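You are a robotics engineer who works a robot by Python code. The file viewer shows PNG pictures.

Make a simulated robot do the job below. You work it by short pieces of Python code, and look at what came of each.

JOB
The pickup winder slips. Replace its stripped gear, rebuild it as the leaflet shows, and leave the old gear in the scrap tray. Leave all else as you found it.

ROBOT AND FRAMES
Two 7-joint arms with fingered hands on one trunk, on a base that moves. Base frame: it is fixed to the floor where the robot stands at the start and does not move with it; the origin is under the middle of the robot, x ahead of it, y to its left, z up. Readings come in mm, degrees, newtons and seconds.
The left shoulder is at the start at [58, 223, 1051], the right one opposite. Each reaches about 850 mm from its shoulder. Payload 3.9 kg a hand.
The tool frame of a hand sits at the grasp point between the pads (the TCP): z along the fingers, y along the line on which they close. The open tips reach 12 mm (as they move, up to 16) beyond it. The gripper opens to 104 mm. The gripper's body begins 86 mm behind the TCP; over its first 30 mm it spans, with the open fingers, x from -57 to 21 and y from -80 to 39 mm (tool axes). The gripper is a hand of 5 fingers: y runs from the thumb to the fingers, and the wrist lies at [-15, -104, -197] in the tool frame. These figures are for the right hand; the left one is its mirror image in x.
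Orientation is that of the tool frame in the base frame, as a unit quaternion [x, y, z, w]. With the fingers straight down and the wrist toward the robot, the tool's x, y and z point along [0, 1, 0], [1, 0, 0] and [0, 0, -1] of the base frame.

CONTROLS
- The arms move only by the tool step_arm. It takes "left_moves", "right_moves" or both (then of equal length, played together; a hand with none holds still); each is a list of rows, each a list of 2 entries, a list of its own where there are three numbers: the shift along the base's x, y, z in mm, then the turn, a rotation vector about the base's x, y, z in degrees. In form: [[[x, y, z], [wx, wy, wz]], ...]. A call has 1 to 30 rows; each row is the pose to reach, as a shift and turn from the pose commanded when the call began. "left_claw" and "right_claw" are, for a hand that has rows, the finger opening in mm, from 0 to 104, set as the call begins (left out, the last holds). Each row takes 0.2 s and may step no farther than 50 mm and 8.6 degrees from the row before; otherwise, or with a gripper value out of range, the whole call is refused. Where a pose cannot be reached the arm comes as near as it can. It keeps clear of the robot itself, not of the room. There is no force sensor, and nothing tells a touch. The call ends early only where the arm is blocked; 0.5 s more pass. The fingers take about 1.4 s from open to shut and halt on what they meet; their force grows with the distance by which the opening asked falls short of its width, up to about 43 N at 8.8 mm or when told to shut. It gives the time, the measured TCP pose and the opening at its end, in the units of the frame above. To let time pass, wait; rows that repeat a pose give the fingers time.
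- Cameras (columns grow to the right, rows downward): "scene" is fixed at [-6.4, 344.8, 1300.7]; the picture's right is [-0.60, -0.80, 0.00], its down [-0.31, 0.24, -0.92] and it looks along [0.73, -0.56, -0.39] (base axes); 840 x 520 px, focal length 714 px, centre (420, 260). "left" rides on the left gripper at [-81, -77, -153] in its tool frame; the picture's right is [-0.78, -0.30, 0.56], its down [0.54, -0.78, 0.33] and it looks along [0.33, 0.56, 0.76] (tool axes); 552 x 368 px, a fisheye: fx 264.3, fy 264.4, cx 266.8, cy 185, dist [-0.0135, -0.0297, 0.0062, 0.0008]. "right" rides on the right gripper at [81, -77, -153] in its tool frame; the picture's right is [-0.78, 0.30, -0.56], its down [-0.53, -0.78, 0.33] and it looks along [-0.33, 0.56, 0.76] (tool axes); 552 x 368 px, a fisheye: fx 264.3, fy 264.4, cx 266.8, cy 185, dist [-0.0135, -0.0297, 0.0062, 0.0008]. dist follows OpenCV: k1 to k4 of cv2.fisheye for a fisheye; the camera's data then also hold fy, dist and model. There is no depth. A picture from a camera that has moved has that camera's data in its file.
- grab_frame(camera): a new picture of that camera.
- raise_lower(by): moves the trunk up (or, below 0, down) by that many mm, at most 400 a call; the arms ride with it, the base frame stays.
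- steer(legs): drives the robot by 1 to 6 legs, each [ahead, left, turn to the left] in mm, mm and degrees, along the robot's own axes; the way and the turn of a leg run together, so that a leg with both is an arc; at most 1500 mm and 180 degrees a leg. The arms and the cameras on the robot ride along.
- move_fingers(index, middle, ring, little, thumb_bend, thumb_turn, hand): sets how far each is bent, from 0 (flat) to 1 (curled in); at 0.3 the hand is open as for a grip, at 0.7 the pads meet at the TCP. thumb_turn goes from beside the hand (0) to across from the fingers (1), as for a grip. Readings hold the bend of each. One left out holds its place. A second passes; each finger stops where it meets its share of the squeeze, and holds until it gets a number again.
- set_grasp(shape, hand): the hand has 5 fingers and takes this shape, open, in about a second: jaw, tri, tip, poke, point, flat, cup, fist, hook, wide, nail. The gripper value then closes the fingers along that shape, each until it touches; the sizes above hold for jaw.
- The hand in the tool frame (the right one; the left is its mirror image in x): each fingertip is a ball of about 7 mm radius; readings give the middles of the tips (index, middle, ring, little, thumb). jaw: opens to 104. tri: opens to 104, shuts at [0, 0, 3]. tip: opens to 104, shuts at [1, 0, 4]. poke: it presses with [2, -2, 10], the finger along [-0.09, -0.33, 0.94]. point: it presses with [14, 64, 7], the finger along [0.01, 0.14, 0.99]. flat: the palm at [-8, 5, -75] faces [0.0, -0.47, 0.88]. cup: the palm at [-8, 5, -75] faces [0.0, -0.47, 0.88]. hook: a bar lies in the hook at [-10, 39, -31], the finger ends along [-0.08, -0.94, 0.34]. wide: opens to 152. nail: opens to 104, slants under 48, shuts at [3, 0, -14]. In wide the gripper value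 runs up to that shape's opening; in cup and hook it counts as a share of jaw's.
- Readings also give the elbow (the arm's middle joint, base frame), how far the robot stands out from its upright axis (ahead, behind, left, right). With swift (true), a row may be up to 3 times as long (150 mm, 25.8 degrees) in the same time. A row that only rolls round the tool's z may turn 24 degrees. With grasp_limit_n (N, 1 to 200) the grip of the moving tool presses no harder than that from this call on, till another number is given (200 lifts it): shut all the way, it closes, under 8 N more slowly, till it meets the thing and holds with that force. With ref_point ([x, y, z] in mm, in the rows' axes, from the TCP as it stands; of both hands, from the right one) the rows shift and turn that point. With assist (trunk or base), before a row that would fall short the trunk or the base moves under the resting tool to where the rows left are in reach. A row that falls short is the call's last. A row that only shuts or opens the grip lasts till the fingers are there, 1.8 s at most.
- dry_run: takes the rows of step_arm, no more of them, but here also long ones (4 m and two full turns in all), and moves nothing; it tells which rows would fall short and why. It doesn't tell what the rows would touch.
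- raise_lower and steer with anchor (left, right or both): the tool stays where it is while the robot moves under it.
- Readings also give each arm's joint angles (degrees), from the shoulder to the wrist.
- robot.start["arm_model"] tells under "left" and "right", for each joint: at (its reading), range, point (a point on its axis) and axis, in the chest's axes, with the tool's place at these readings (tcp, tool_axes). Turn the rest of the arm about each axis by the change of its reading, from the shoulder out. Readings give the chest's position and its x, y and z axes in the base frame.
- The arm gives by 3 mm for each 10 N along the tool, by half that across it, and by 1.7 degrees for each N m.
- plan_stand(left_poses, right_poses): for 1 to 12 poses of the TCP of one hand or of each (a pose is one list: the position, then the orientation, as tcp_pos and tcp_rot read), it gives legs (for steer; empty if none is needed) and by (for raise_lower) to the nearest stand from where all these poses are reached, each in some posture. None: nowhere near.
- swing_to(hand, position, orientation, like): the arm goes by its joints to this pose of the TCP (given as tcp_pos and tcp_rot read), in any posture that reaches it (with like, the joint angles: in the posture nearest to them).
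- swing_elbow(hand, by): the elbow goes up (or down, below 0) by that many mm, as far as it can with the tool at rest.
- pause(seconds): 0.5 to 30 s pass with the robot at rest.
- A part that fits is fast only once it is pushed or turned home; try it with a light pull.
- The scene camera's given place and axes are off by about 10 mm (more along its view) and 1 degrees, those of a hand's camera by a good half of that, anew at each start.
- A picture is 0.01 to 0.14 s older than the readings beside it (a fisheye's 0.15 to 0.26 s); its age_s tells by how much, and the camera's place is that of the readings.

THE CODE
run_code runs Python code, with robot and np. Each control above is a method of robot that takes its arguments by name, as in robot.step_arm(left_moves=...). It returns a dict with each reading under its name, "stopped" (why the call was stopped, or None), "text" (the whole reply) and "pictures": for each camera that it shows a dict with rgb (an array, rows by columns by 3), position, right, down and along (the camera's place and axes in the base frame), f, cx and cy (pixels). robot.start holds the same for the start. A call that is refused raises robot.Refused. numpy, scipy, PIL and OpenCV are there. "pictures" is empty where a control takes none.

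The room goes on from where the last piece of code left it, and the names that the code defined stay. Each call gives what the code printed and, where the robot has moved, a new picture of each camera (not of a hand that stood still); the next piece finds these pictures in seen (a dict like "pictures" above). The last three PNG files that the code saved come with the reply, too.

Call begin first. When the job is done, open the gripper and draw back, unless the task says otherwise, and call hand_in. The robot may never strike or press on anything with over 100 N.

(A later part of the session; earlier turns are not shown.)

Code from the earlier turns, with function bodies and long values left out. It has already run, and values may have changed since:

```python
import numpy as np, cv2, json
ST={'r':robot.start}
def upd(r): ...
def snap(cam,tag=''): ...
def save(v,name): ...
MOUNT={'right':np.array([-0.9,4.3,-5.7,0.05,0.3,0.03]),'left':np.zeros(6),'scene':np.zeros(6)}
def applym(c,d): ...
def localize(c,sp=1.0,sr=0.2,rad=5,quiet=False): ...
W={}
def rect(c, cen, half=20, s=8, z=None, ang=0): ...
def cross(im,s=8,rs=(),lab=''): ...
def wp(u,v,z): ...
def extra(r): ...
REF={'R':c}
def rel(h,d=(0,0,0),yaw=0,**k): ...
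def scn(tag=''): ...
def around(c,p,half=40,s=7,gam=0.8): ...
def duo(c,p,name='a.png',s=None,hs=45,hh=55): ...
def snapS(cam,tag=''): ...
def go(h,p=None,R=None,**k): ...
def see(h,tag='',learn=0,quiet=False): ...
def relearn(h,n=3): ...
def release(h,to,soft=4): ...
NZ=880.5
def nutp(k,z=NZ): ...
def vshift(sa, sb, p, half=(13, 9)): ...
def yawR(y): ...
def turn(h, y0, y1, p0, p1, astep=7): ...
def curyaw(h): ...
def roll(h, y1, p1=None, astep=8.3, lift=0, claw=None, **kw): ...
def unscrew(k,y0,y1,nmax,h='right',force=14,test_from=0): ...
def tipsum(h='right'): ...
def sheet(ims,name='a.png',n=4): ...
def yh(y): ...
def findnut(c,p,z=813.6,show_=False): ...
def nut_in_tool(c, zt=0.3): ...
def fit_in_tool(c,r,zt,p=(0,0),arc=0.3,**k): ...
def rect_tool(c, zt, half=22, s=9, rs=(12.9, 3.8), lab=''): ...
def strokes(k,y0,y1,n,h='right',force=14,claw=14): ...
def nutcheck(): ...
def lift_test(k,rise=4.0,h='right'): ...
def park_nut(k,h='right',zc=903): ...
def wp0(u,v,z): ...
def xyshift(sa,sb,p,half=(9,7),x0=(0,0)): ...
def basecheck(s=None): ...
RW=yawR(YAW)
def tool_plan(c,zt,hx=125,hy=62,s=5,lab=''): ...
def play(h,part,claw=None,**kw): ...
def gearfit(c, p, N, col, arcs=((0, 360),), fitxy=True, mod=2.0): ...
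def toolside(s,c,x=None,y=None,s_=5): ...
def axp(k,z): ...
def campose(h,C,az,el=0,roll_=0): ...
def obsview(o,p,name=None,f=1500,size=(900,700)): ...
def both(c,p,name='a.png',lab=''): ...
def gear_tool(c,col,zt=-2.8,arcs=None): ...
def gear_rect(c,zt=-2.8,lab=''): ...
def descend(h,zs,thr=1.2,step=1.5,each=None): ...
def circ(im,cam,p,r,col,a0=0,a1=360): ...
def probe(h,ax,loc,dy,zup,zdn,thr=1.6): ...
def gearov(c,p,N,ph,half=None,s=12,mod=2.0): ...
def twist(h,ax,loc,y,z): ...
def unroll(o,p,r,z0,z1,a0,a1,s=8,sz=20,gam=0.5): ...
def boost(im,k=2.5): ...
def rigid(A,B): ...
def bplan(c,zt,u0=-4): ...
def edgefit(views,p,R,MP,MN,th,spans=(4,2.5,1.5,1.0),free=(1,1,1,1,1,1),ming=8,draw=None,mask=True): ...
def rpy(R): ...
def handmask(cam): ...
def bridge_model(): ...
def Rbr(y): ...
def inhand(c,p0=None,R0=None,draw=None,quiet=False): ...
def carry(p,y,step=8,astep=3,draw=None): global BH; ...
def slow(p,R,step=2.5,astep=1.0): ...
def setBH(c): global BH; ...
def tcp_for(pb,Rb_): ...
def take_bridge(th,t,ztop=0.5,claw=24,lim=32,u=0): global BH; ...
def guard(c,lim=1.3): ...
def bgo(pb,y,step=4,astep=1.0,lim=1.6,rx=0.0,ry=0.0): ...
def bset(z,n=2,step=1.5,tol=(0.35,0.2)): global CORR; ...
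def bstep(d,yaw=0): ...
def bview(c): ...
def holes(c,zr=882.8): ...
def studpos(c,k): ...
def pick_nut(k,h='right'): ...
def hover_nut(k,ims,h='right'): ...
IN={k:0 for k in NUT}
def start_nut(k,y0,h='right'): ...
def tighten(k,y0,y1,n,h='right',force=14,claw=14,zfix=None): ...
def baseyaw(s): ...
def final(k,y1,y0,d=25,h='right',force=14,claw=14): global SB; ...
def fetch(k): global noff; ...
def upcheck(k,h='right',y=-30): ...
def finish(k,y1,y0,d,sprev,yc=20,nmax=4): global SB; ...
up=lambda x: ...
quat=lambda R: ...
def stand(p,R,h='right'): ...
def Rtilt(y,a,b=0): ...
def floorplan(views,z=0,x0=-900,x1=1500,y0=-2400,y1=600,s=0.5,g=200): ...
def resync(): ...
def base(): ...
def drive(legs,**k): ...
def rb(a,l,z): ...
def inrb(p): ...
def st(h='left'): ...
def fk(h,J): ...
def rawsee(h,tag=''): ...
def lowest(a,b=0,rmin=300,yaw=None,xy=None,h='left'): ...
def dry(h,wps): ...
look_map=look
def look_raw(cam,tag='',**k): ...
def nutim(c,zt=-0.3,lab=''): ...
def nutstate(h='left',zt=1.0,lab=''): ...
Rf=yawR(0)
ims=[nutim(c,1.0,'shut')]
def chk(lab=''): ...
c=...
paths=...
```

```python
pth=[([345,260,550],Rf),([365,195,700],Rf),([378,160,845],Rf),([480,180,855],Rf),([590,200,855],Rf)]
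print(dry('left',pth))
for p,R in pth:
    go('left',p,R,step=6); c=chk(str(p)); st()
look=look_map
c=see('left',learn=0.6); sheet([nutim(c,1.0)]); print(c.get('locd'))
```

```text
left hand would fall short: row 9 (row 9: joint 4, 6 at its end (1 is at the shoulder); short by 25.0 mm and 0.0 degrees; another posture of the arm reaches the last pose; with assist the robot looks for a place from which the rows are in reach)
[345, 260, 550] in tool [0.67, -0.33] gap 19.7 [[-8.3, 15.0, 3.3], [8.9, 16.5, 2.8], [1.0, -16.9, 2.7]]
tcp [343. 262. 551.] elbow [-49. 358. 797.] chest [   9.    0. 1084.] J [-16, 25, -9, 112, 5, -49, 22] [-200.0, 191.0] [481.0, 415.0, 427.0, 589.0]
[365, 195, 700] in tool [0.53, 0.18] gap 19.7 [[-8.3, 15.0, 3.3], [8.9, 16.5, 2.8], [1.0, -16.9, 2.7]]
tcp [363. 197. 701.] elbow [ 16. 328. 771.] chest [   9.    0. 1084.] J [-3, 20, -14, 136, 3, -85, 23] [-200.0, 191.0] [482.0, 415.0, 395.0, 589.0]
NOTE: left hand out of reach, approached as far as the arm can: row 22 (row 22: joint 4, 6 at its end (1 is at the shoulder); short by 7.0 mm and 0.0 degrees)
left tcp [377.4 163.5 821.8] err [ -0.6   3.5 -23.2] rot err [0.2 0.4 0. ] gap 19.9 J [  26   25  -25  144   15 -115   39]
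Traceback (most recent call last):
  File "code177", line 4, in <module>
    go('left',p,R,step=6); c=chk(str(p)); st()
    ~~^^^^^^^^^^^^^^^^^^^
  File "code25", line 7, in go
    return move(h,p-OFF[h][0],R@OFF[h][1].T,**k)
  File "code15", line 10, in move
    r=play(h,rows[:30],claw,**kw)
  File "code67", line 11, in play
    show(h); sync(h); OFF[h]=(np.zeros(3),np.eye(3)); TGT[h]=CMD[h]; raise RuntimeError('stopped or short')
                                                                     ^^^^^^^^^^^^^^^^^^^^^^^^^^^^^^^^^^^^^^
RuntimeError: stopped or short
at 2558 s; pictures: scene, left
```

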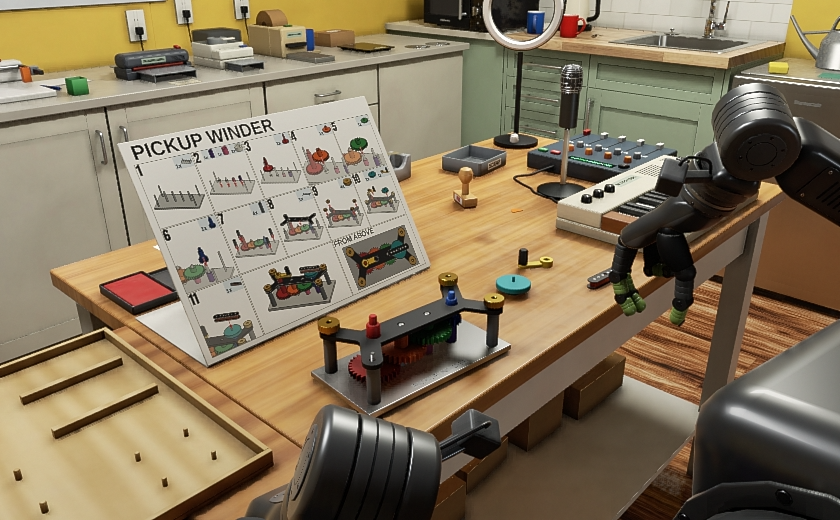

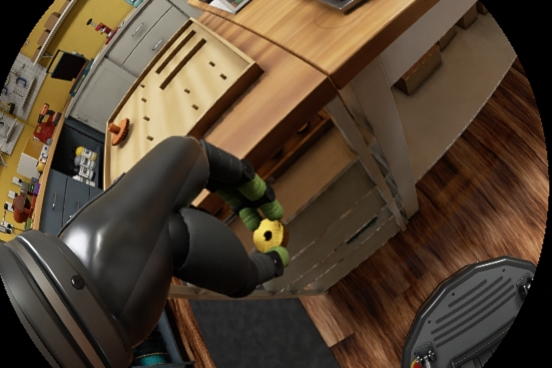

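```python
c=chk('now')
t_=dry('left',[([430,175,835],Rf)]); print(t_)
assert 'every row' in t_
go('left',[430,175,835],Rf,step=5); c=chk('fwd'); st()
t_=dry('left',[([590,200,850],Rf)]); print(t_)
if 'every row' in t_:
    go('left',[590,200,850],Rf,step=6); c=chk('tray'); st()
```

```text
now in tool [0.39, 0.4] gap 19.9 [[-9.2, 14.7, 3.0], [9.1, 16.1, 3.2], [0.1, -16.8, 2.4]]
every row is in reach
fwd in tool [0.56, 0.39] gap 19.9 [[-9.2, 14.7, 3.0], [9.1, 16.1, 3.2], [0.1, -16.8, 2.4]]
tcp [430. 178. 836.] elbow [194. 353. 813.] chest [   9.   -0. 1084.] J [32, 25, -21, 134, 19, -112, 35] [-200.0, 191.0] [484.0, 415.0, 425.0, 589.0]
every row is in reach
tray in tool [0.03, 0.32] gap 18.6 [[-8.9, 14.8, 3.7], [9.5, 17.2, 3.1], [0.0, -15.3, 3.2]]
tcp [590. 203. 852.] elbow [273. 338. 868.] chest [  10.   -0. 1082.] J [50, 22, -22, 100, 22, -97, 24] [-200.0, 191.0] [644.0, 414.0, 408.0, 589.0]
at 2569 s; pictures: scene, left
```

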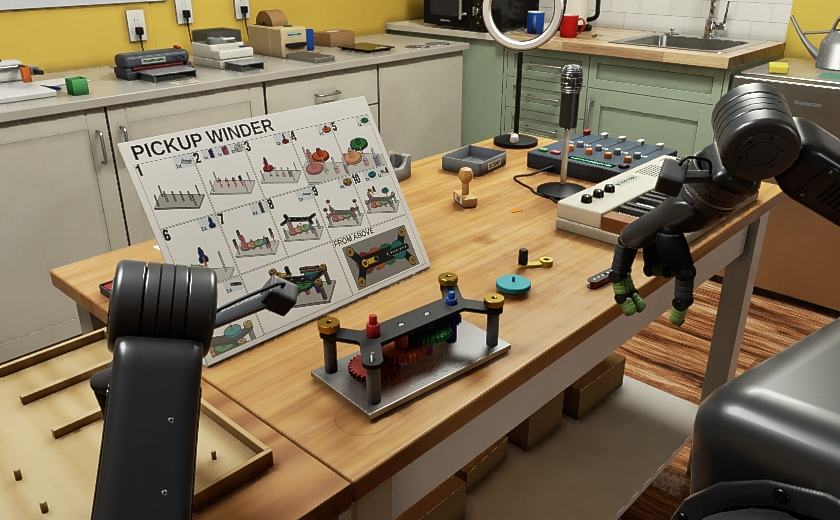

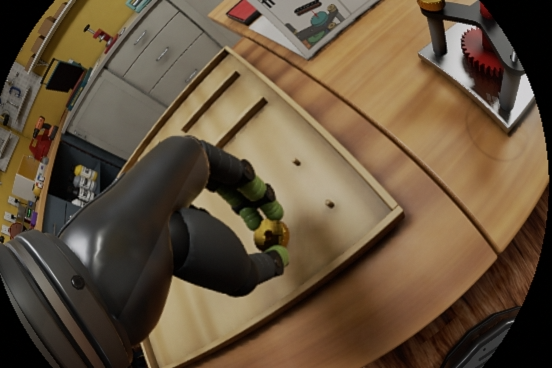

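```python
go('left',[620,260,835],Rf,step=6)
for by in (90,80):
    r=upd(robot.swing_elbow(hand='left',by=by)); print(extra(r)); c=chk('elbow'); st()
look=look_map
for h in ('left','right'):
    c=snapS(h); c2_=dict(c); localize(c2_,sp=4,sr=0.5,rad=10)
s_=snap('scene'); applym(s_,MOUNT['scene']); basecheck(s_)
print(ST['r']['right_joint angles'],ST['r']['right_elbow'])
```

```text
elbow in tool [0.88, 0.82] gap 20.0 [[-8.9, 14.8, 3.7], [9.5, 17.2, 3.1], [0.7, -16.0, 2.0]]
tcp [620. 263. 835.] elbow [265. 433. 959.] chest [  10.    0. 1082.] J [66, 44, -50, 91, 46, -76, 36] [-200.0, 191.0] [674.0, 414.0, 518.0, 589.0]

elbow in tool [0.83, 0.99] gap 20.0 [[-8.9, 14.8, 3.7], [9.5, 17.2, 3.1], [0.7, -16.0, 2.0]]
tcp [620. 263. 835.] elbow [ 275.  464. 1047.] chest [  11.    1. 1084.] J [88, 50, -84, 91, 58, -62, 48] [-200.0, 191.0] [674.0, 414.0, 532.0, 588.0]
loc left 907 inl 67 / 97 d [-1.05, -0.54, -0.3, -0.07, 0.06, -0.02] sd [0.41, 0.43, 0.51]
loc right 908 inl 104 / 146 d [0.49, 0.18, 0.82, 0.02, -0.01, 0.01] sd [0.44, 0.7, 0.32]
base shift [([0.89, 0.58], 0.26), ([-1.76, 1.08], 0.26), ([1.13, -0.74], 0.13)]
[56.5, 62.5, -29.1, 128.1, 66.9, -102.3, 47.8] [180.2, -511.7, 984.1]
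at 2577 s; pictures: scene, left
```

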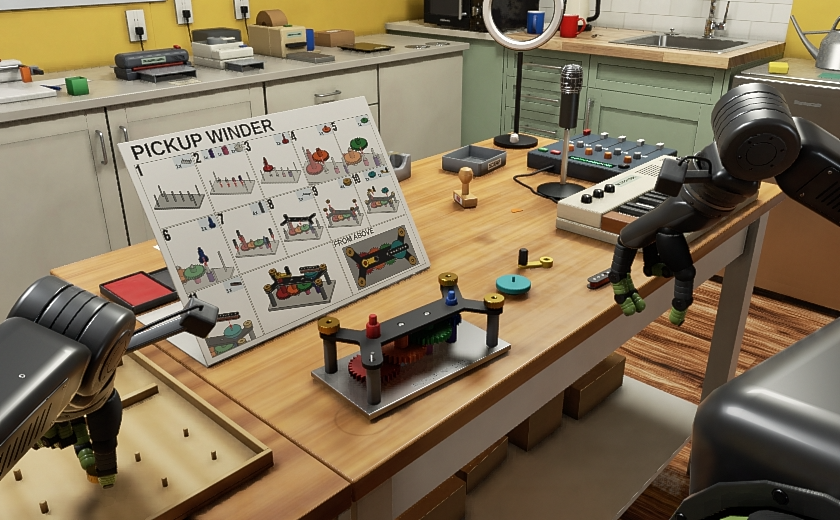

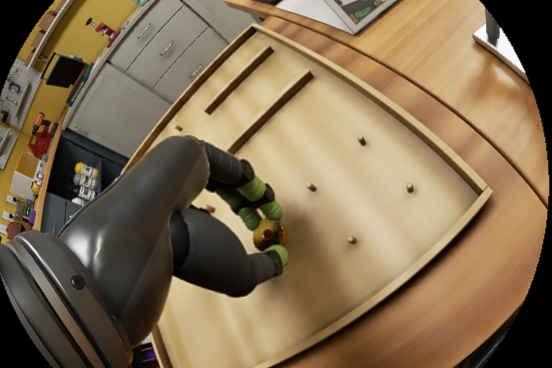

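```python
k='nFL'; Rf=yawR(0)
print(dry('left',[([620,200,860],Rf),([610,130,920],Rf),(nutp(k,920),Rf),(nutp(k,880),Rf)]))
go('left',[620,200,860],step=6); go('left',[610,130,920],step=6); c=chk('a'); c=see('left',learn=0.6,quiet=True)
go('left',nutp(k,920),step=6); c=chk('b'); c=see('left',learn=0.6)
d=studpos(c,k); print('stud',d)
for zt in (1,0,-1): print(zt,fit_in_tool(c,12.9,zt),fit_in_tool(c,3.8,zt,arc=None))
sheet([nutim(c,0.3),cross(rect(c,nutp(k,877),22,9),9,(3,),'stud')])
```

```text
every row is in reach
a in tool [0.51, 0.93] gap 20.3 [[-9.2, 14.5, 3.8], [9.5, 17.2, 3.1], [0.7, -16.0, 2.0]]
b in tool [0.44, 0.64] gap 18.8 [[-9.2, 14.5, 3.8], [9.4, 16.9, 4.0], [1.0, -16.5, 3.1]]
see left 913  tool [585.4, -24.2, 920.2] off tgt [0.1, 1.0, 0.2] [-0.1, 0.2, -0.0] gap 18.4 tips [[-9.2, 14.5, 3.8], [9.4, 16.9, 4.0], [-0.2, -15.8, 2.8]]
stud [-0.5 -0.1]
1 [ 0.   0.   1.  12.9] [0.8 0.5 1.  3.8]
0 [-0.6 -0.5 -0.  12.9] [ 0.3 -0.  -0.   3.8]
-1 [-1.2 -1.  -1.  12.9] [-0.2 -0.5 -1.   3.8]
at 2591 s; pictures: scene, left, a.png
```

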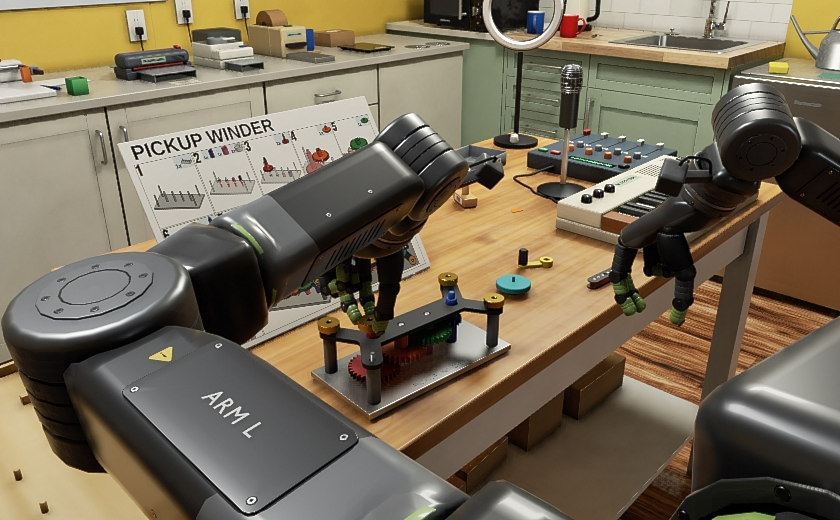

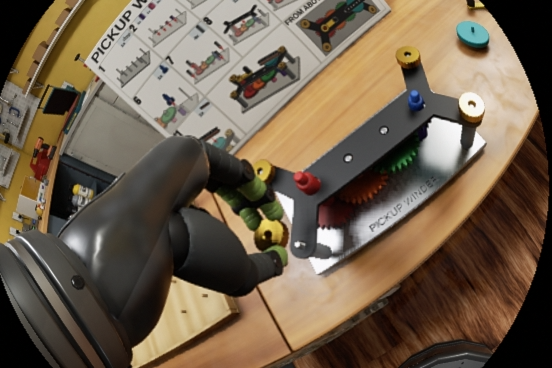

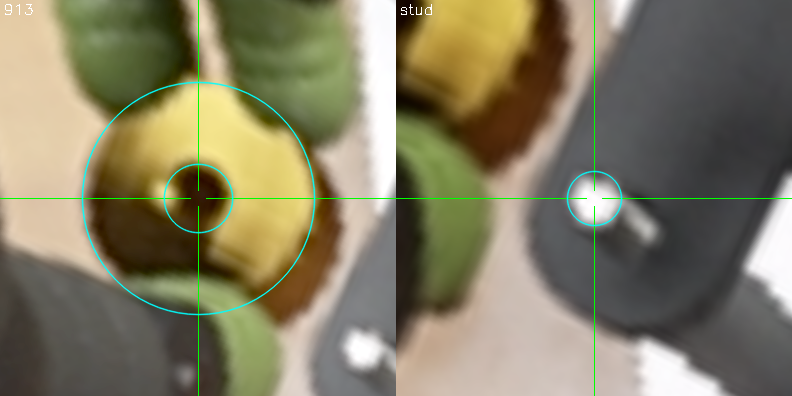

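```python
xy=nutp(k,0)+[-0.8,-0.35,0]
for z in (905,897,893):
    go('left',xy+[0,0,z],step=4); c=see('left',learn=0.45)
print(fit_in_tool(c,12.9,0.7)); s_=duo(c,nutp(k,882),hs=30,hh=30)
```

```text
see left 914  tool [584.9, -25.4, 905.9] off tgt [0.4, 0.1, 0.9] [0.1, -0.5, -0.0] gap 19.0 tips [[-9.2, 14.5, 3.8], [9.4, 16.9, 4.0], [-0.2, -15.8, 2.8]]
see left 915  tool [584.2, -25.9, 896.9] off tgt [-0.3, -0.3, -0.1] [-0.2, -0.0, -0.1] gap 19.0 tips [[-9.2, 14.5, 3.8], [9.4, 16.9, 4.0], [-0.2, -15.8, 2.8]]
see left 916  tool [584.6, -26.3, 893.6] off tgt [0.2, -0.7, 0.6] [-0.2, -0.0, -0.0] gap 19.0 tips [[-9.2, 14.5, 3.8], [9.4, 16.9, 4.0], [-0.2, -15.8, 2.8]]
[-0.1  0.2  0.7 12.9]
at 2595 s; pictures: scene, left, a.png
```

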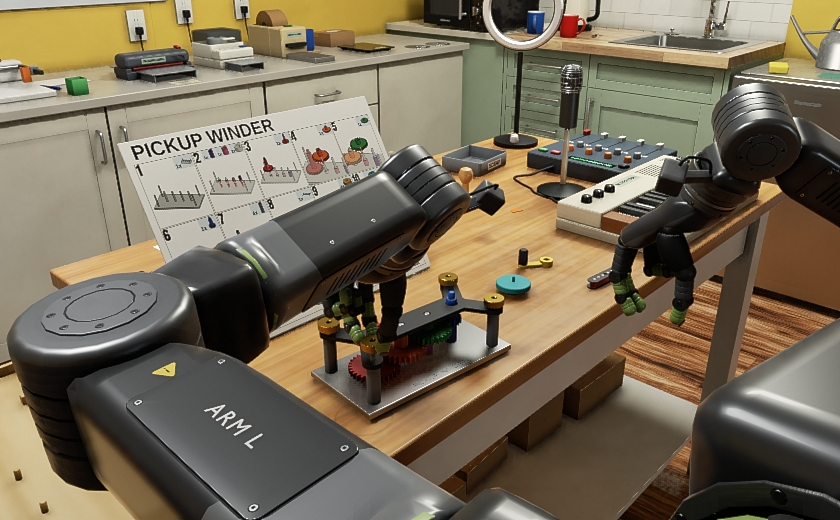

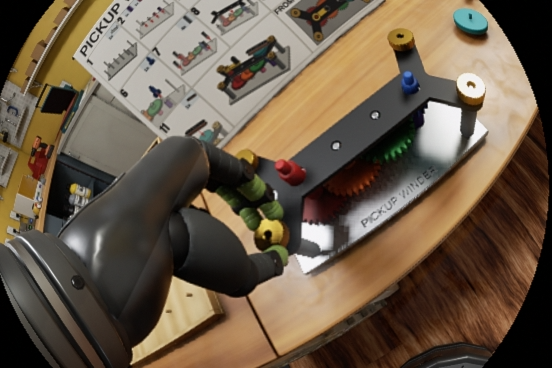

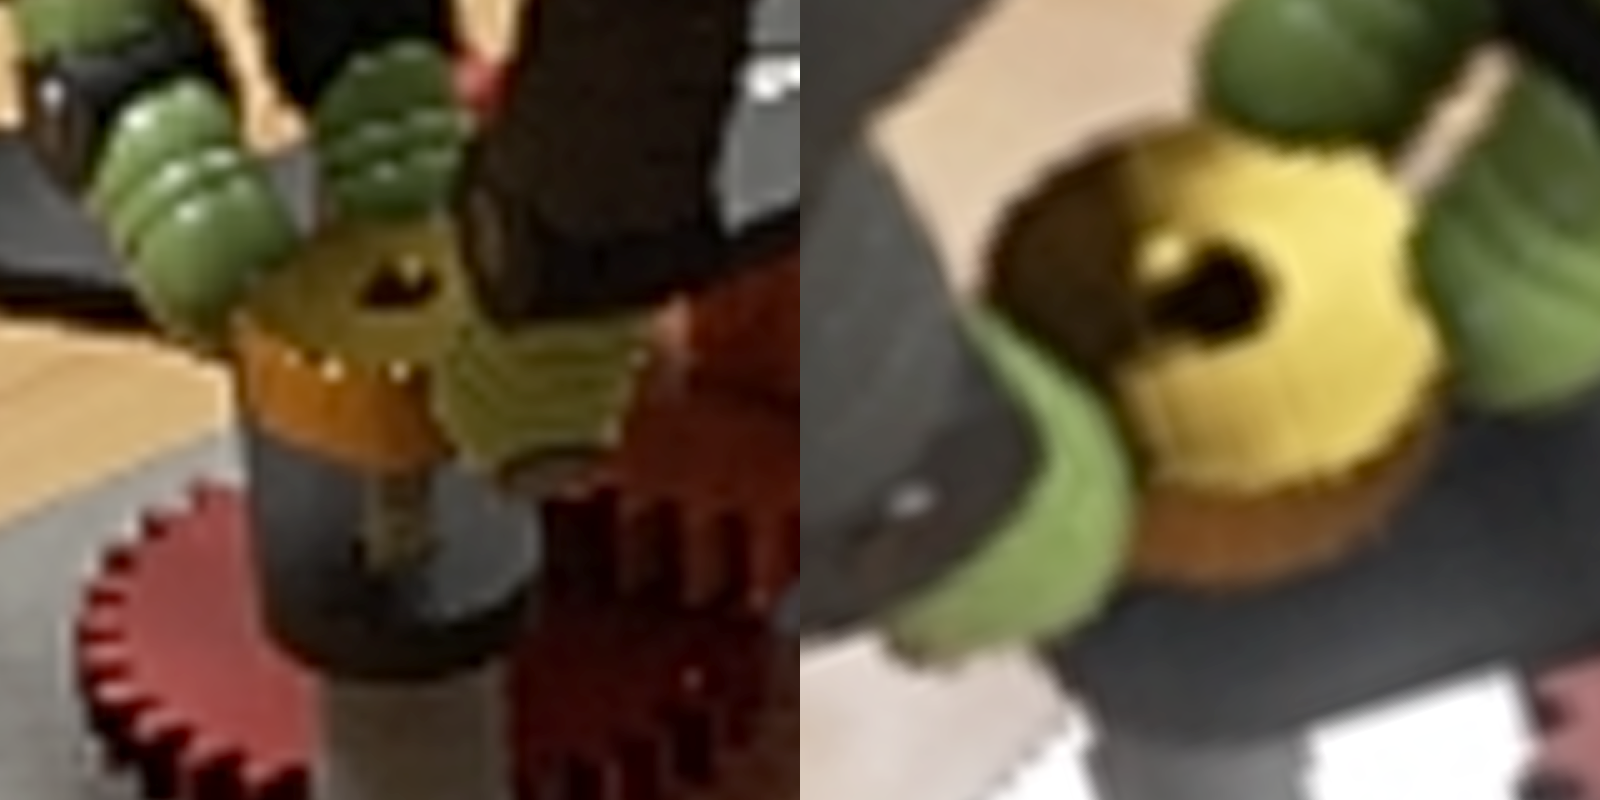

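```python
rel('left',[0,0.35,0]); ims=[]
okk,c=descend('left',[891,889.5,888,886.5,885,884.2],thr=1.5,each=lambda c:ims.append(nutim(c,0.7)))
print(fit_in_tool(c,12.9,0.7),ST['r']['left_finger_gap']); sheet(ims[-4:]); s_=duo(c,nutp(k,880),name='b.png',hs=30,hh=30)
```

```text
z 891: [-0.1, 0.2, 0.4]; z 889.5: [-0.5, 0.1, -0.2]; z 888: [-0.3, -0.1, -0.1]; z 886.5: [-0.2, -0.3, -0.3]; z 885: [-0.3, 0.0, 0.5]; z 884.2: [-0.1, 0.0, 0.8]; 
[-0.5  0.2  0.7 12.9] 17.1
at 2602 s; pictures: scene, left, a.png, b.png
```

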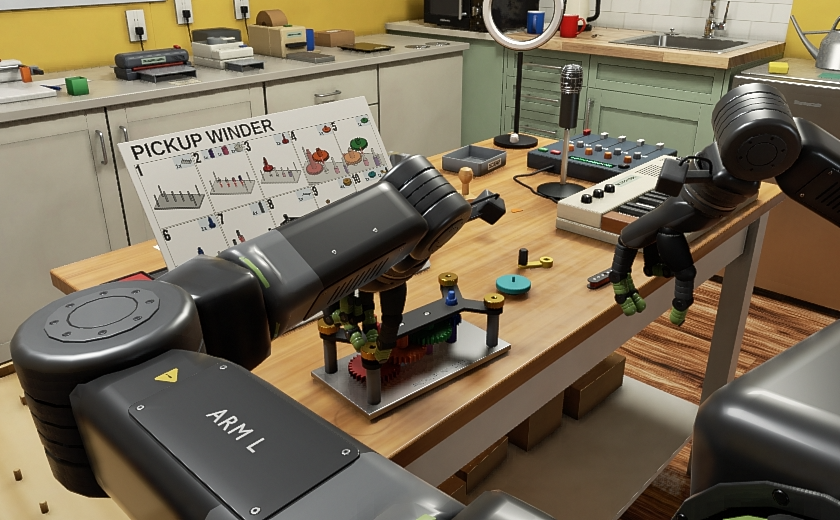

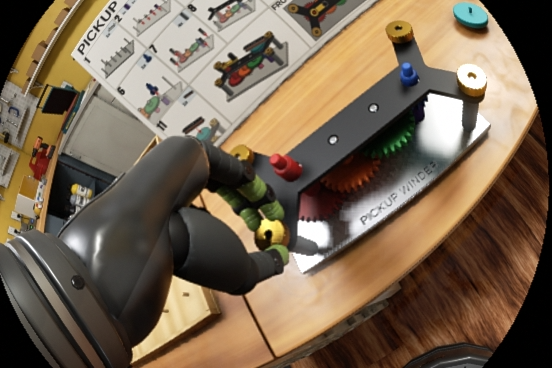

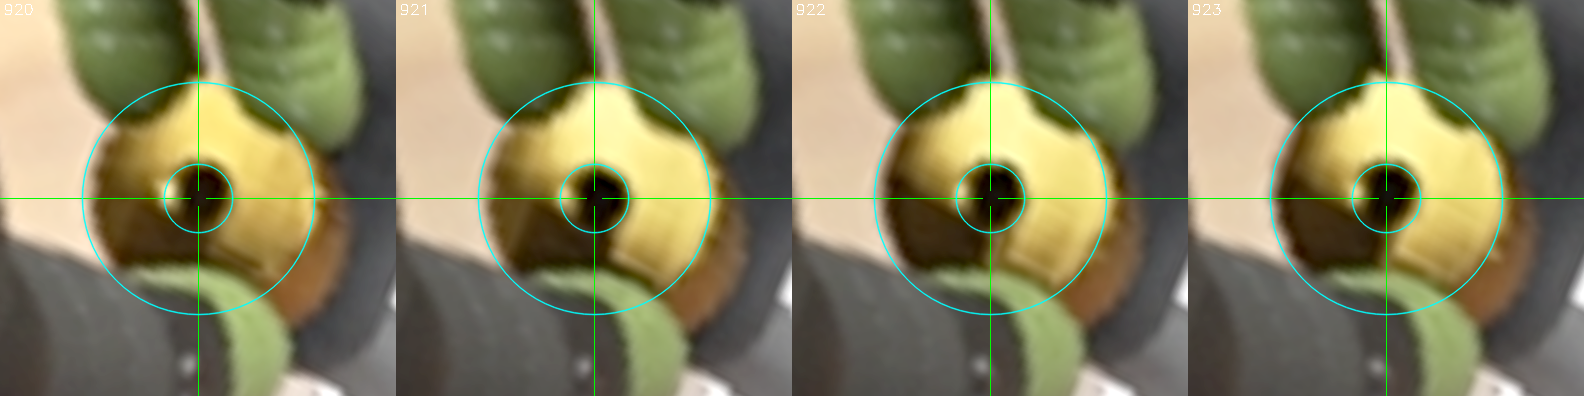

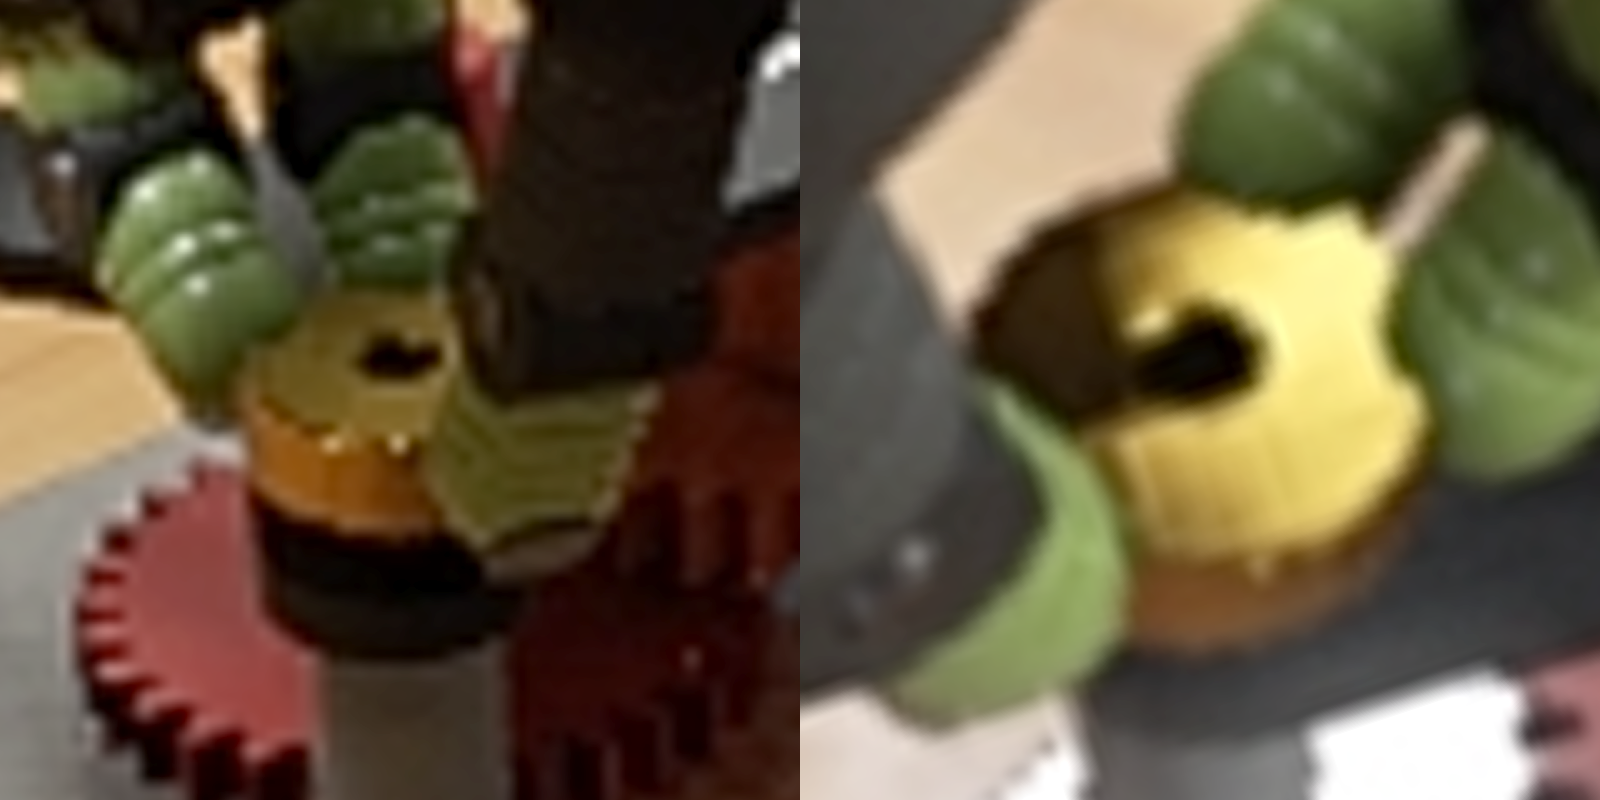

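```python
t_=dry('left',[(nutp(k,884),yawR(-40))]); print(t_); assert 'every row' in t_
roll('left',-40,nutp(k,883.8)+[-0.3,-0.1,0]); IN[k]=40; c=see('left'); go('left',claw=42)
go('left',nutp(k,930),step=10); go('left',[580,150,950],yawR(-15)); go('left',[560,380,960],yawR(-10))
go('right',[520,-220,950],RW,claw=40); go('right',nutp(k,925),yawR(20)); relearn('right'); s0=scn()
go('right',nutp(k,884),step=8)
tighten(k,-60,90,4); s1=upcheck(k,y=20); d1=vshift(s0,s1,nutp(k,881),(11,7)); print(d1)
if d1[0]<-1.1:
    go('right',nutp(k,883),step=8); tighten(k,-60,90,4); s2=upcheck(k,y=20); print(vshift(s1,s2,nutp(k,879),(11,7)))
    save(np.hstack([around(x,nutp(k,876),22,10) for x in (REF['scene2'],s0,s1,s2)]),'a.png')
```

```text
every row is in reach
see left 925  tool [584.3, -24.9, 883.6] off tgt [-0.7, 0.4, -0.2] [-0.0, 0.1, 0.1] gap 17.3 tips [[-9.0, 14.5, 3.5], [9.5, 15.1, 3.0], [-1.5, -15.5, 2.3]]
OFF [0.36, -0.14, 1.35] [0.36, 0.1, 0.21]
nFL 190 17.9; nFL 340 19.9; nFL 490 19.2; nFL 640 19.7; 
base shift [([0.91, 0.59], 0.26), ([-1.78, 1.1], 0.26), ([1.15, -0.75], 0.13)]
(-1.6, np.float64(0.96))
nFL 790 20.0; nFL 940 17.3; nFL 1090 18.7; nFL 1240 19.6; 
base shift [([0.92, 0.58], 0.26), ([-1.77, 1.1], 0.26), ([1.16, -0.76], 0.12)]
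(-1.65, np.float64(0.96))
at 2727 s; pictures: scene, right, left, a.png
```

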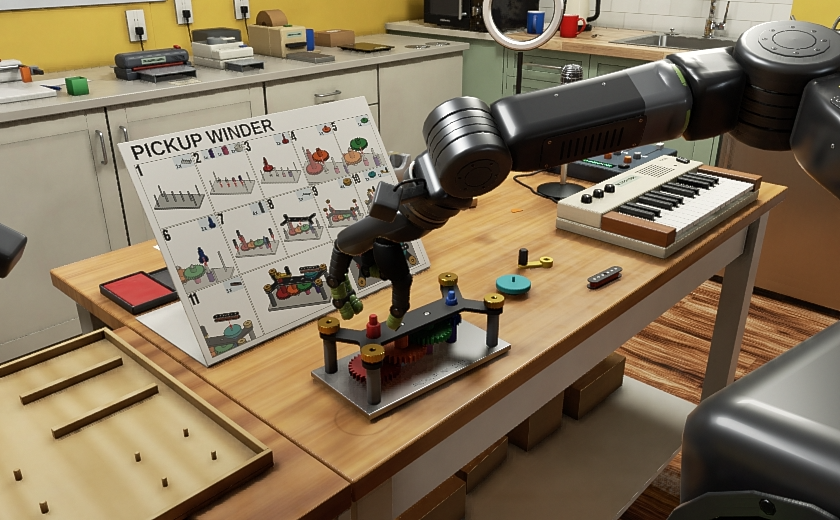

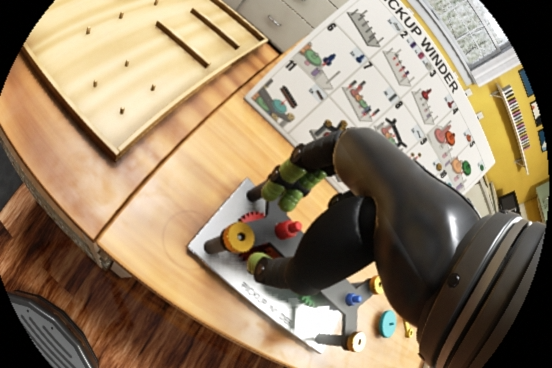

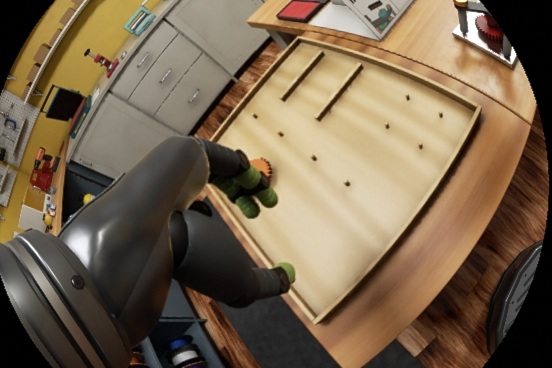

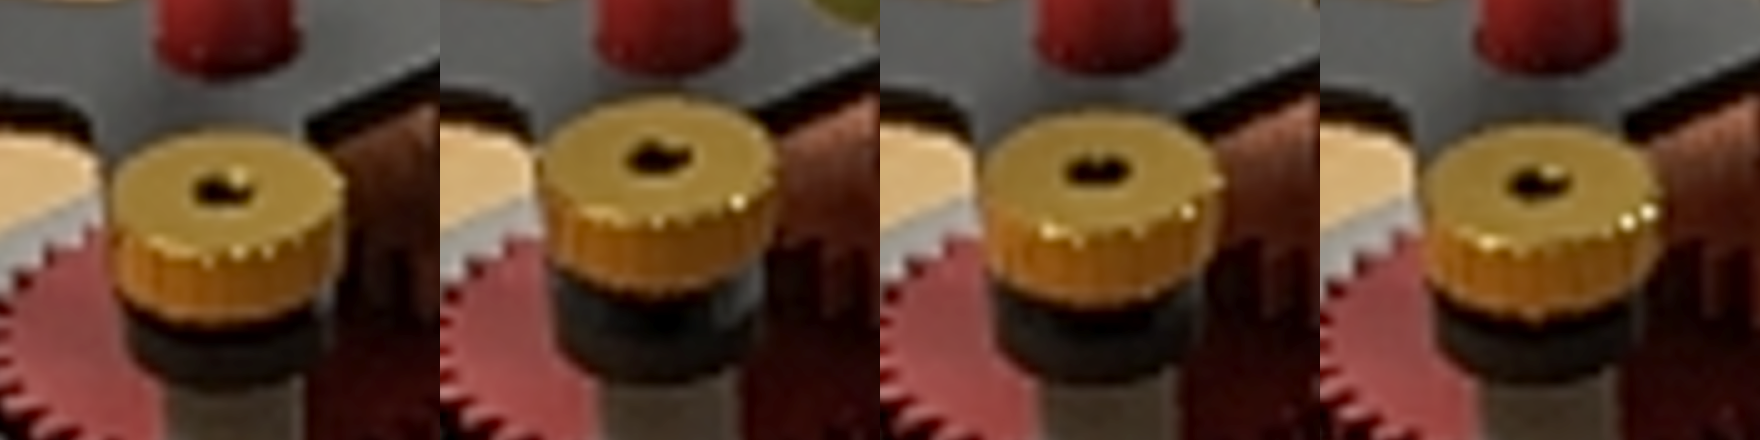

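```python
import inspect
print(IN, W, NZ)
print(st('right'))
```

```text
{'nFR': np.float64(1560.1310538222708), 'nBR': np.float64(1690.1310538222708), 'nFL': 1240, 'nBL': np.float64(1660.1310538222708)} {'nBL': array([670.7, -17.2, 880.2]), 'nFL': array([585.3, -25.2, 880.1]), 'nBR': array([ 687.6, -213. ,  880.2]), 'nFR': array([ 602. , -220.1,  880.2]), 'hub': array([630.5, -56.2, 895.1])} 880.5
tcp [585. -25. 926.] elbow [ 340. -332. 1173.] chest [  13.    3. 1080.] J [118, 23, -108, 92, 77, -56, 57] [-200.0, 191.0] [649.0, 416.0, 591.0, 404.0]
None
at 2727 s; pictures: none, as the robot has not moved
```

```python
s3=finish('nFL',90,-60,25,s2)
```

```text
1265 yaw 65 res [-0.17, 0.18, -0.02] [-0.0, 0.5, -0.2] gap 18.8 tips [[8.8, 15.3], [-9.0, 15.1], [0.2, -16.8]] base [0.0, 0.0, -0.0, 0.0, -0.0, -0.0]
1290 yaw 40 res [-0.16, 0.21, 0.17] [1.0, 0.2, 0.5] gap 17.7 tips [[8.8, 15.3], [-8.8, 15.1], [0.3, -17.6]] base [0.0, -0.0, 0.0, 0.0, 0.0, -0.0]
1315 yaw 15 res [-0.08, 0.09, 0.07] [0.6, -0.1, 0.4] gap 18.4 tips [[8.8, 15.3], [-8.8, 14.9], [0.2, -17.3]] base [-0.0, -0.0, 0.0, 0.0, 0.0, -0.0]
1340 yaw -10 res [0.08, 0.12, -0.05] [0.3, -0.4, 0.7] gap 18.1 tips [[8.8, 15.3], [-8.8, 15.4], [-0.3, -18.0]] base [0.0, -0.0, 0.0, 0.0, 0.0, 0.0]
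1365 yaw -35 res [0.07, 0.17, 0.11] [0.7, -0.4, 0.6] gap 18.2 tips [[8.5, 14.9], [-7.5, 15.2], [-0.1, -17.6]] base [0.0, -0.0, 0.0, 0.0, 0.0, -0.0]
1390 yaw -60 res [0.06, 0.28, 0.16] [0.9, -0.2, 0.8] gap 18.7 tips [[8.5, 14.9], [-7.5, 15.2], [0.2, -18.2]] base [0.0, 0.0, 0.0, -0.0, 0.0, -0.0]

base shift [([0.92, 0.57], 0.26), ([-1.77, 1.09], 0.26), ([1.16, -0.77], 0.13)]
sank (-0.4, np.float64(0.96)) expected 0.42
1415 yaw 65 res [0.21, 0.08, -0.13] [-0.5, -0.0, -0.5] gap 17.4 tips [[8.7, 16.5], [-8.7, 17.6], [-0.2, -16.9]] base [0.0, 0.0, 0.0, 0.0, -0.0, 0.0]
1440 yaw 40 res [0.06, 0.36, 0.07] [0.1, -0.1, 0.2] gap 16.9 tips [[8.7, 16.5], [-8.9, 16.6], [-0.7, -16.9]] base [0.0, -0.0, 0.0, 0.0, -0.0, 0.0]
1465 yaw 15 res [0.27, 0.08, 0.23] [-0.3, 0.5, 0.4] gap 16.9 tips [[8.4, 14.9], [-9.7, 16.1], [-0.9, -17.0]] base [0.0, -0.0, 0.0, 0.0, -0.0, 0.0]
1490 yaw -10 res [0.25, 0.22, 0.59] [-0.1, 1.2, 0.9] gap 17.4 tips [[8.3, 15.0], [-7.1, 16.6], [-0.3, -17.0]] base [0.0, -0.0, 0.0, 0.0, -0.0, 0.0]
1515 yaw -35 res [0.21, 0.07, 0.57] [1.4, 2.9, 1.2] gap 17.5 tips [[7.8, 14.1], [-7.1, 16.6], [4.8, -15.9]] base [0.0, -0.0, 0.0, 0.0, -0.0, 0.0]
1540 yaw -60 res [0.23, -0.04, 0.41] [1.6, 2.0, 1.9] gap 18.7 tips [[8.4, 13.9], [-9.4, 17.9], [-1.4, -16.5]] base [-0.8, -0.7, -0.5, -0.0, 0.1, -0.2]

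base shift [([0.12, 0.01], 0.17), ([-1.56, 0.52], 0.27), ([0.33, -0.81], 0.13)]
sank (-0.25, np.float64(0.97)) expected 0.42
1565 yaw 65 res [-0.14, 0.15, 0.07] [-0.9, 0.0, 0.6] gap 20.0 tips [[7.9, 14.7], [-9.0, 16.3], [-2.1, -17.6]] base [-0.0, 0.0, 0.0, 0.0, 0.0, -0.0]
1590 yaw 40 res [-0.1, -0.08, 0.2] [1.4, -1.8, 1.1] gap 20.4 tips [[8.0, 15.4], [-8.8, 13.7], [-2.1, -17.6]] base [-0.0, 0.0, 0.0, 0.0, -0.0, -0.0]
1615 yaw 15 res [0.15, 0.11, 0.26] [-1.0, 2.7, 1.8] gap 20.4 tips [[8.8, 14.0], [-9.0, 17.0], [3.7, -17.7]] base [-0.0, 0.0, 0.0, 0.0, -0.0, 0.0]
1640 yaw -10 res [0.33, 0.07, 0.73] [-0.6, 3.8, 3.2] gap 19.7 tips [[8.2, 13.0], [-8.7, 18.0], [-0.9, -16.3]] base [-0.0, 0.0, 0.0, 0.0, -0.0, -0.0]
1665 yaw -35 res [0.32, -0.37, 0.11] [1.6, 1.5, 8.0] gap 16.3 tips [[8.3, 9.8], [-8.7, 15.7], [-1.9, -10.4]] base [-0.0, 0.0, 0.0, 0.0, -0.0, -0.0]
1690 yaw -60 res [0.21, -0.45, 0.2] [1.5, -0.4, 7.8] gap 15.3 tips [[7.2, 10.3], [-9.2, 13.5], [-3.9, -10.7]] base [0.0, 0.0, 0.0, 0.0, -0.0, 0.0]

base shift [([0.12, 0.01], 0.18), ([-1.57, 0.53], 0.27), ([0.37, -0.81], 0.13)]
sank (-0.05, np.float64(0.97)) expected 0.42
at 2795 s; pictures: scene
```

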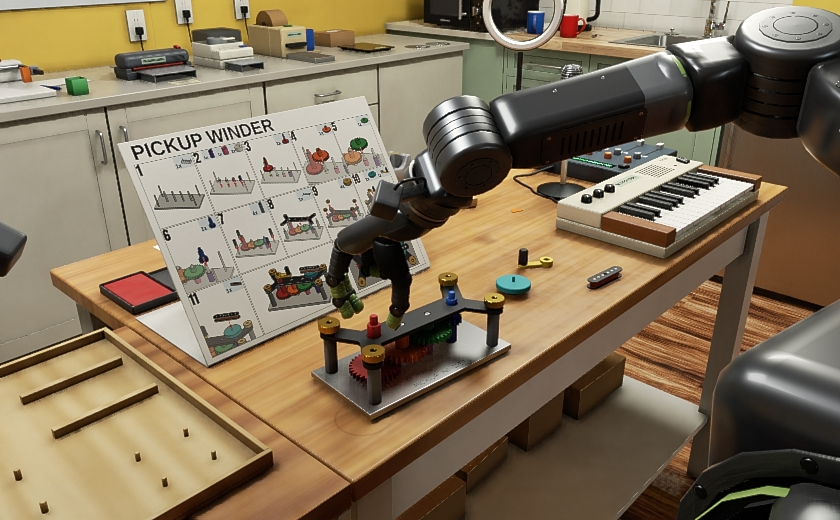

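```python
go('right',[600,-150,985],step=15)
s=nutcheck()
a=around(s,wp(0,0,860),150,5); b=around(REF['scene2'],wp(0,0,860),150,5)
print(a.shape)
save(np.vstack([a[300:1150],b[300:1150]]),'a.png')
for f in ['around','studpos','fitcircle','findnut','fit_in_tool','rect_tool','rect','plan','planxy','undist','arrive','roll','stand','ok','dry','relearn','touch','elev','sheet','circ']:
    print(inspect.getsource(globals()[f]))
```

```text
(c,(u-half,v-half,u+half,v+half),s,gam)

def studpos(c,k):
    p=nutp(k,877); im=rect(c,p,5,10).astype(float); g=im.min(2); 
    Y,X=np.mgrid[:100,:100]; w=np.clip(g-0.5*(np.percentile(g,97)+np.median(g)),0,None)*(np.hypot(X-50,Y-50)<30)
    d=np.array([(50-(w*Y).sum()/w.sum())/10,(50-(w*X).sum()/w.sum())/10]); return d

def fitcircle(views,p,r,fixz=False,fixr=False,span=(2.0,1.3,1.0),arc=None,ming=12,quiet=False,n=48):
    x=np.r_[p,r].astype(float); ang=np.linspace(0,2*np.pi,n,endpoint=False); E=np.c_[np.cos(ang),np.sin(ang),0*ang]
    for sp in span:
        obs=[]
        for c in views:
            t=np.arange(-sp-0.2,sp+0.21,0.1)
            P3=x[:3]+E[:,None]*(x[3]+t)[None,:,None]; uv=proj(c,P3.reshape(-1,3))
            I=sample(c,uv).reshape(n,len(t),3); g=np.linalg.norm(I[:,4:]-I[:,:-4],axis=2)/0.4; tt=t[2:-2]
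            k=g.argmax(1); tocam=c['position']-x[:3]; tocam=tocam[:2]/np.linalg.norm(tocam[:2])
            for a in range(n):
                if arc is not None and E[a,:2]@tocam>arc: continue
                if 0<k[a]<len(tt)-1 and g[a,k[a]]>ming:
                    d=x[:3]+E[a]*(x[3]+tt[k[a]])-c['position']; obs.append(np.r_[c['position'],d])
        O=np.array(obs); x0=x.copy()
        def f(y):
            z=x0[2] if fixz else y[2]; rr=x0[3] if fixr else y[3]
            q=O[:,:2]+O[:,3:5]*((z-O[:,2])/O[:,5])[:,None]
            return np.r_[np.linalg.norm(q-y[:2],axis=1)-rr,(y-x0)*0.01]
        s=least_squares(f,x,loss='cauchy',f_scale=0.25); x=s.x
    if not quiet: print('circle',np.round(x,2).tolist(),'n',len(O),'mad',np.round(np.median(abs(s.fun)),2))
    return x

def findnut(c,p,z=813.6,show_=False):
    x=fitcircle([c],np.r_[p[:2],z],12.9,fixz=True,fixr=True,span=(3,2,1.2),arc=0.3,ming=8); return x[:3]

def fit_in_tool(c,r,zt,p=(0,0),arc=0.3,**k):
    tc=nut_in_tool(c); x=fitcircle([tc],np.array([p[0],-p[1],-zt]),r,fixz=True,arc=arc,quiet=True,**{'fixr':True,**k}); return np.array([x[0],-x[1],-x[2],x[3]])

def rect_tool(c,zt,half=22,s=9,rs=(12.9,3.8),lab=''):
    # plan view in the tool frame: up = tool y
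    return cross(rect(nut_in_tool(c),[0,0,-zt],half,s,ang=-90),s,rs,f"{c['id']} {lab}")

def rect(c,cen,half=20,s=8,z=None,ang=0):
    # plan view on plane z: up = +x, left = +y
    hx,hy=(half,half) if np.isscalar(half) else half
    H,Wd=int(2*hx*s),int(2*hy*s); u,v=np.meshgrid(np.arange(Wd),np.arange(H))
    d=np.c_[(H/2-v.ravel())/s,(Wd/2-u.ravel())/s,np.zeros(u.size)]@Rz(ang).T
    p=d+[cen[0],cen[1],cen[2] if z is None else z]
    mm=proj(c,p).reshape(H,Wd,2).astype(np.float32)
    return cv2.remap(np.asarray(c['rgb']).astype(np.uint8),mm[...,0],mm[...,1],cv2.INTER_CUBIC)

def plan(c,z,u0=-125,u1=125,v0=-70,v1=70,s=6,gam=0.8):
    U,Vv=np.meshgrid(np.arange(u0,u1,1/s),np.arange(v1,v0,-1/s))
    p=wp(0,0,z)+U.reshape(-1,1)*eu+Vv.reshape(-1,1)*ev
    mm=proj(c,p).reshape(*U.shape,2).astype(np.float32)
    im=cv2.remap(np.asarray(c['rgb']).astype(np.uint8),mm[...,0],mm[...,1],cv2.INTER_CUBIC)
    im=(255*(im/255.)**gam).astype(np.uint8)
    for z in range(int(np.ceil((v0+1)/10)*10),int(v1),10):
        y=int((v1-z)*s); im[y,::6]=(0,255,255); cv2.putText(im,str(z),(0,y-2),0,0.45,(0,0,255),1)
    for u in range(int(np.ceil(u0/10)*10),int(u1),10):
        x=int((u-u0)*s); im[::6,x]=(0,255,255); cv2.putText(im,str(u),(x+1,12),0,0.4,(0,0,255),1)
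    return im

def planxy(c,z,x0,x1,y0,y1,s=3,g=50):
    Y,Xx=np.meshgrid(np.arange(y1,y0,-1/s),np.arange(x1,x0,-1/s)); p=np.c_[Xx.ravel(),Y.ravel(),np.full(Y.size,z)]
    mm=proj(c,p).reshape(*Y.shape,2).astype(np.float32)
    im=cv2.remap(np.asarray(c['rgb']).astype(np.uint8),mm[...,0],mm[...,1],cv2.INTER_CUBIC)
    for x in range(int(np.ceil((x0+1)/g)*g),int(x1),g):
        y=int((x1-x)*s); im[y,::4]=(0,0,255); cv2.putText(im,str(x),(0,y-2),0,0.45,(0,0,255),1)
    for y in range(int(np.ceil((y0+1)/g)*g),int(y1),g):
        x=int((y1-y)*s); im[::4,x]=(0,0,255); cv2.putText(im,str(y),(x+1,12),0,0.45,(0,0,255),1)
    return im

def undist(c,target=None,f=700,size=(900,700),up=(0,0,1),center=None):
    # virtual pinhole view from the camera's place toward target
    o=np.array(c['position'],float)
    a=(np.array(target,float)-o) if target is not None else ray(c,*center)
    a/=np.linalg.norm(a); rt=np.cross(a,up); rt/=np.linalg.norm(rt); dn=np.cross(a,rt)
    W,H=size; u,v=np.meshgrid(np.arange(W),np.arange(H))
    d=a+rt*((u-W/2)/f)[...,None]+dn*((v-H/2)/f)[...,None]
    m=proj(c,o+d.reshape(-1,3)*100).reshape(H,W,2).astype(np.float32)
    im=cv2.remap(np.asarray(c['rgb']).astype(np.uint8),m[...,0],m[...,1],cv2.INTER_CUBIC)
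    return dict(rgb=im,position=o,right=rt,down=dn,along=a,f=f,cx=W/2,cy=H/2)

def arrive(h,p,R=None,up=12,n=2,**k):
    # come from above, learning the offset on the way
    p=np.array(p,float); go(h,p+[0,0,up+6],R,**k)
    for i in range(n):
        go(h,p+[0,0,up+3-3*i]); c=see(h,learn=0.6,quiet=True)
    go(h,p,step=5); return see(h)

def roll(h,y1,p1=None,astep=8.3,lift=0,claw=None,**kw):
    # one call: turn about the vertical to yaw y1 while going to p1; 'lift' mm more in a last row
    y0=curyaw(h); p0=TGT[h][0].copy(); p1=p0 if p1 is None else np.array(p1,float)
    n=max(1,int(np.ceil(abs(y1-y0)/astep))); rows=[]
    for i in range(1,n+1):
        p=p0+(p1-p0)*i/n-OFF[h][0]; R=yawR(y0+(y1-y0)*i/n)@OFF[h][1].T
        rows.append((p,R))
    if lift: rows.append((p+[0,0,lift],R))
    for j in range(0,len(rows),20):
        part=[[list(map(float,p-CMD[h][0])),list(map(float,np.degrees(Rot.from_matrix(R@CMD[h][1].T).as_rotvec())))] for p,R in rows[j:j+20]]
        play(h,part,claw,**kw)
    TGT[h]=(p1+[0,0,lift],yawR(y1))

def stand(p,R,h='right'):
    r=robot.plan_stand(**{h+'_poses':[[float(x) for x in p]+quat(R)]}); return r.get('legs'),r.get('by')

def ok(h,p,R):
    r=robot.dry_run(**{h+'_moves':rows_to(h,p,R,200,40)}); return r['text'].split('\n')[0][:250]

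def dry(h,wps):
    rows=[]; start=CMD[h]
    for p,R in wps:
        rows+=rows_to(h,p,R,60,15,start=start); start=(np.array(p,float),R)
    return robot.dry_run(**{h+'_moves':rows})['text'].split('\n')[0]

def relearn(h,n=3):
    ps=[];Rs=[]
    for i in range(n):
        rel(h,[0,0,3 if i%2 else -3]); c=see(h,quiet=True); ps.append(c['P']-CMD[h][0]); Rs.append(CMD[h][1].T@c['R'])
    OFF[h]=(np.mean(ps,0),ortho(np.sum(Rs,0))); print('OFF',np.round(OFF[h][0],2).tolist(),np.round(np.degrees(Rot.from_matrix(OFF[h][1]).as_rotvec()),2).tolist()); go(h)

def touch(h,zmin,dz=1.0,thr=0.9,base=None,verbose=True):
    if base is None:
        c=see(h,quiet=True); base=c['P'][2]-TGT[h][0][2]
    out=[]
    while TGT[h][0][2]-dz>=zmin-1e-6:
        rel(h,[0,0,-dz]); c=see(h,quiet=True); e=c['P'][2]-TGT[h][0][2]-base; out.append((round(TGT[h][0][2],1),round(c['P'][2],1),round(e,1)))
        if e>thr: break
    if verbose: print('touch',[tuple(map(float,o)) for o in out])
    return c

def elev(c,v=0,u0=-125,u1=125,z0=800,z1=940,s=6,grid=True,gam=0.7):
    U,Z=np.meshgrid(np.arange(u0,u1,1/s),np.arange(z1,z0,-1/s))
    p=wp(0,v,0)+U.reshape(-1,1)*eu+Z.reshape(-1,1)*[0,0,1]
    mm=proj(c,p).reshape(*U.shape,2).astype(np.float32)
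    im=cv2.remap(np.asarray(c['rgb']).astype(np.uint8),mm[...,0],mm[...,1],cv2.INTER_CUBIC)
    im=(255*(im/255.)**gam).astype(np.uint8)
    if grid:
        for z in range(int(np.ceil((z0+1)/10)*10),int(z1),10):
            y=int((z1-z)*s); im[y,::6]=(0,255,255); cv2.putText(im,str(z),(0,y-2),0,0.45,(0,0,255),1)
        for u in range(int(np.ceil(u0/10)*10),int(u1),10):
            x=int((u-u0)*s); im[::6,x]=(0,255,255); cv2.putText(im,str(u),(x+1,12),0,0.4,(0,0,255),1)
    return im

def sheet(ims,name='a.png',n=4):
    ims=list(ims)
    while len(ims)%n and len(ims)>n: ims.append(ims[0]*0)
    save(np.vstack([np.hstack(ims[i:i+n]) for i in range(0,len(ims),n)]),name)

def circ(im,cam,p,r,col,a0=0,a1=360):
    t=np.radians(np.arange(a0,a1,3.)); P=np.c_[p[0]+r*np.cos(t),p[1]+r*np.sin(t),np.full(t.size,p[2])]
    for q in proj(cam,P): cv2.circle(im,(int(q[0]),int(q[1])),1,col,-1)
at 2798 s; pictures: scene, right, a.png
```

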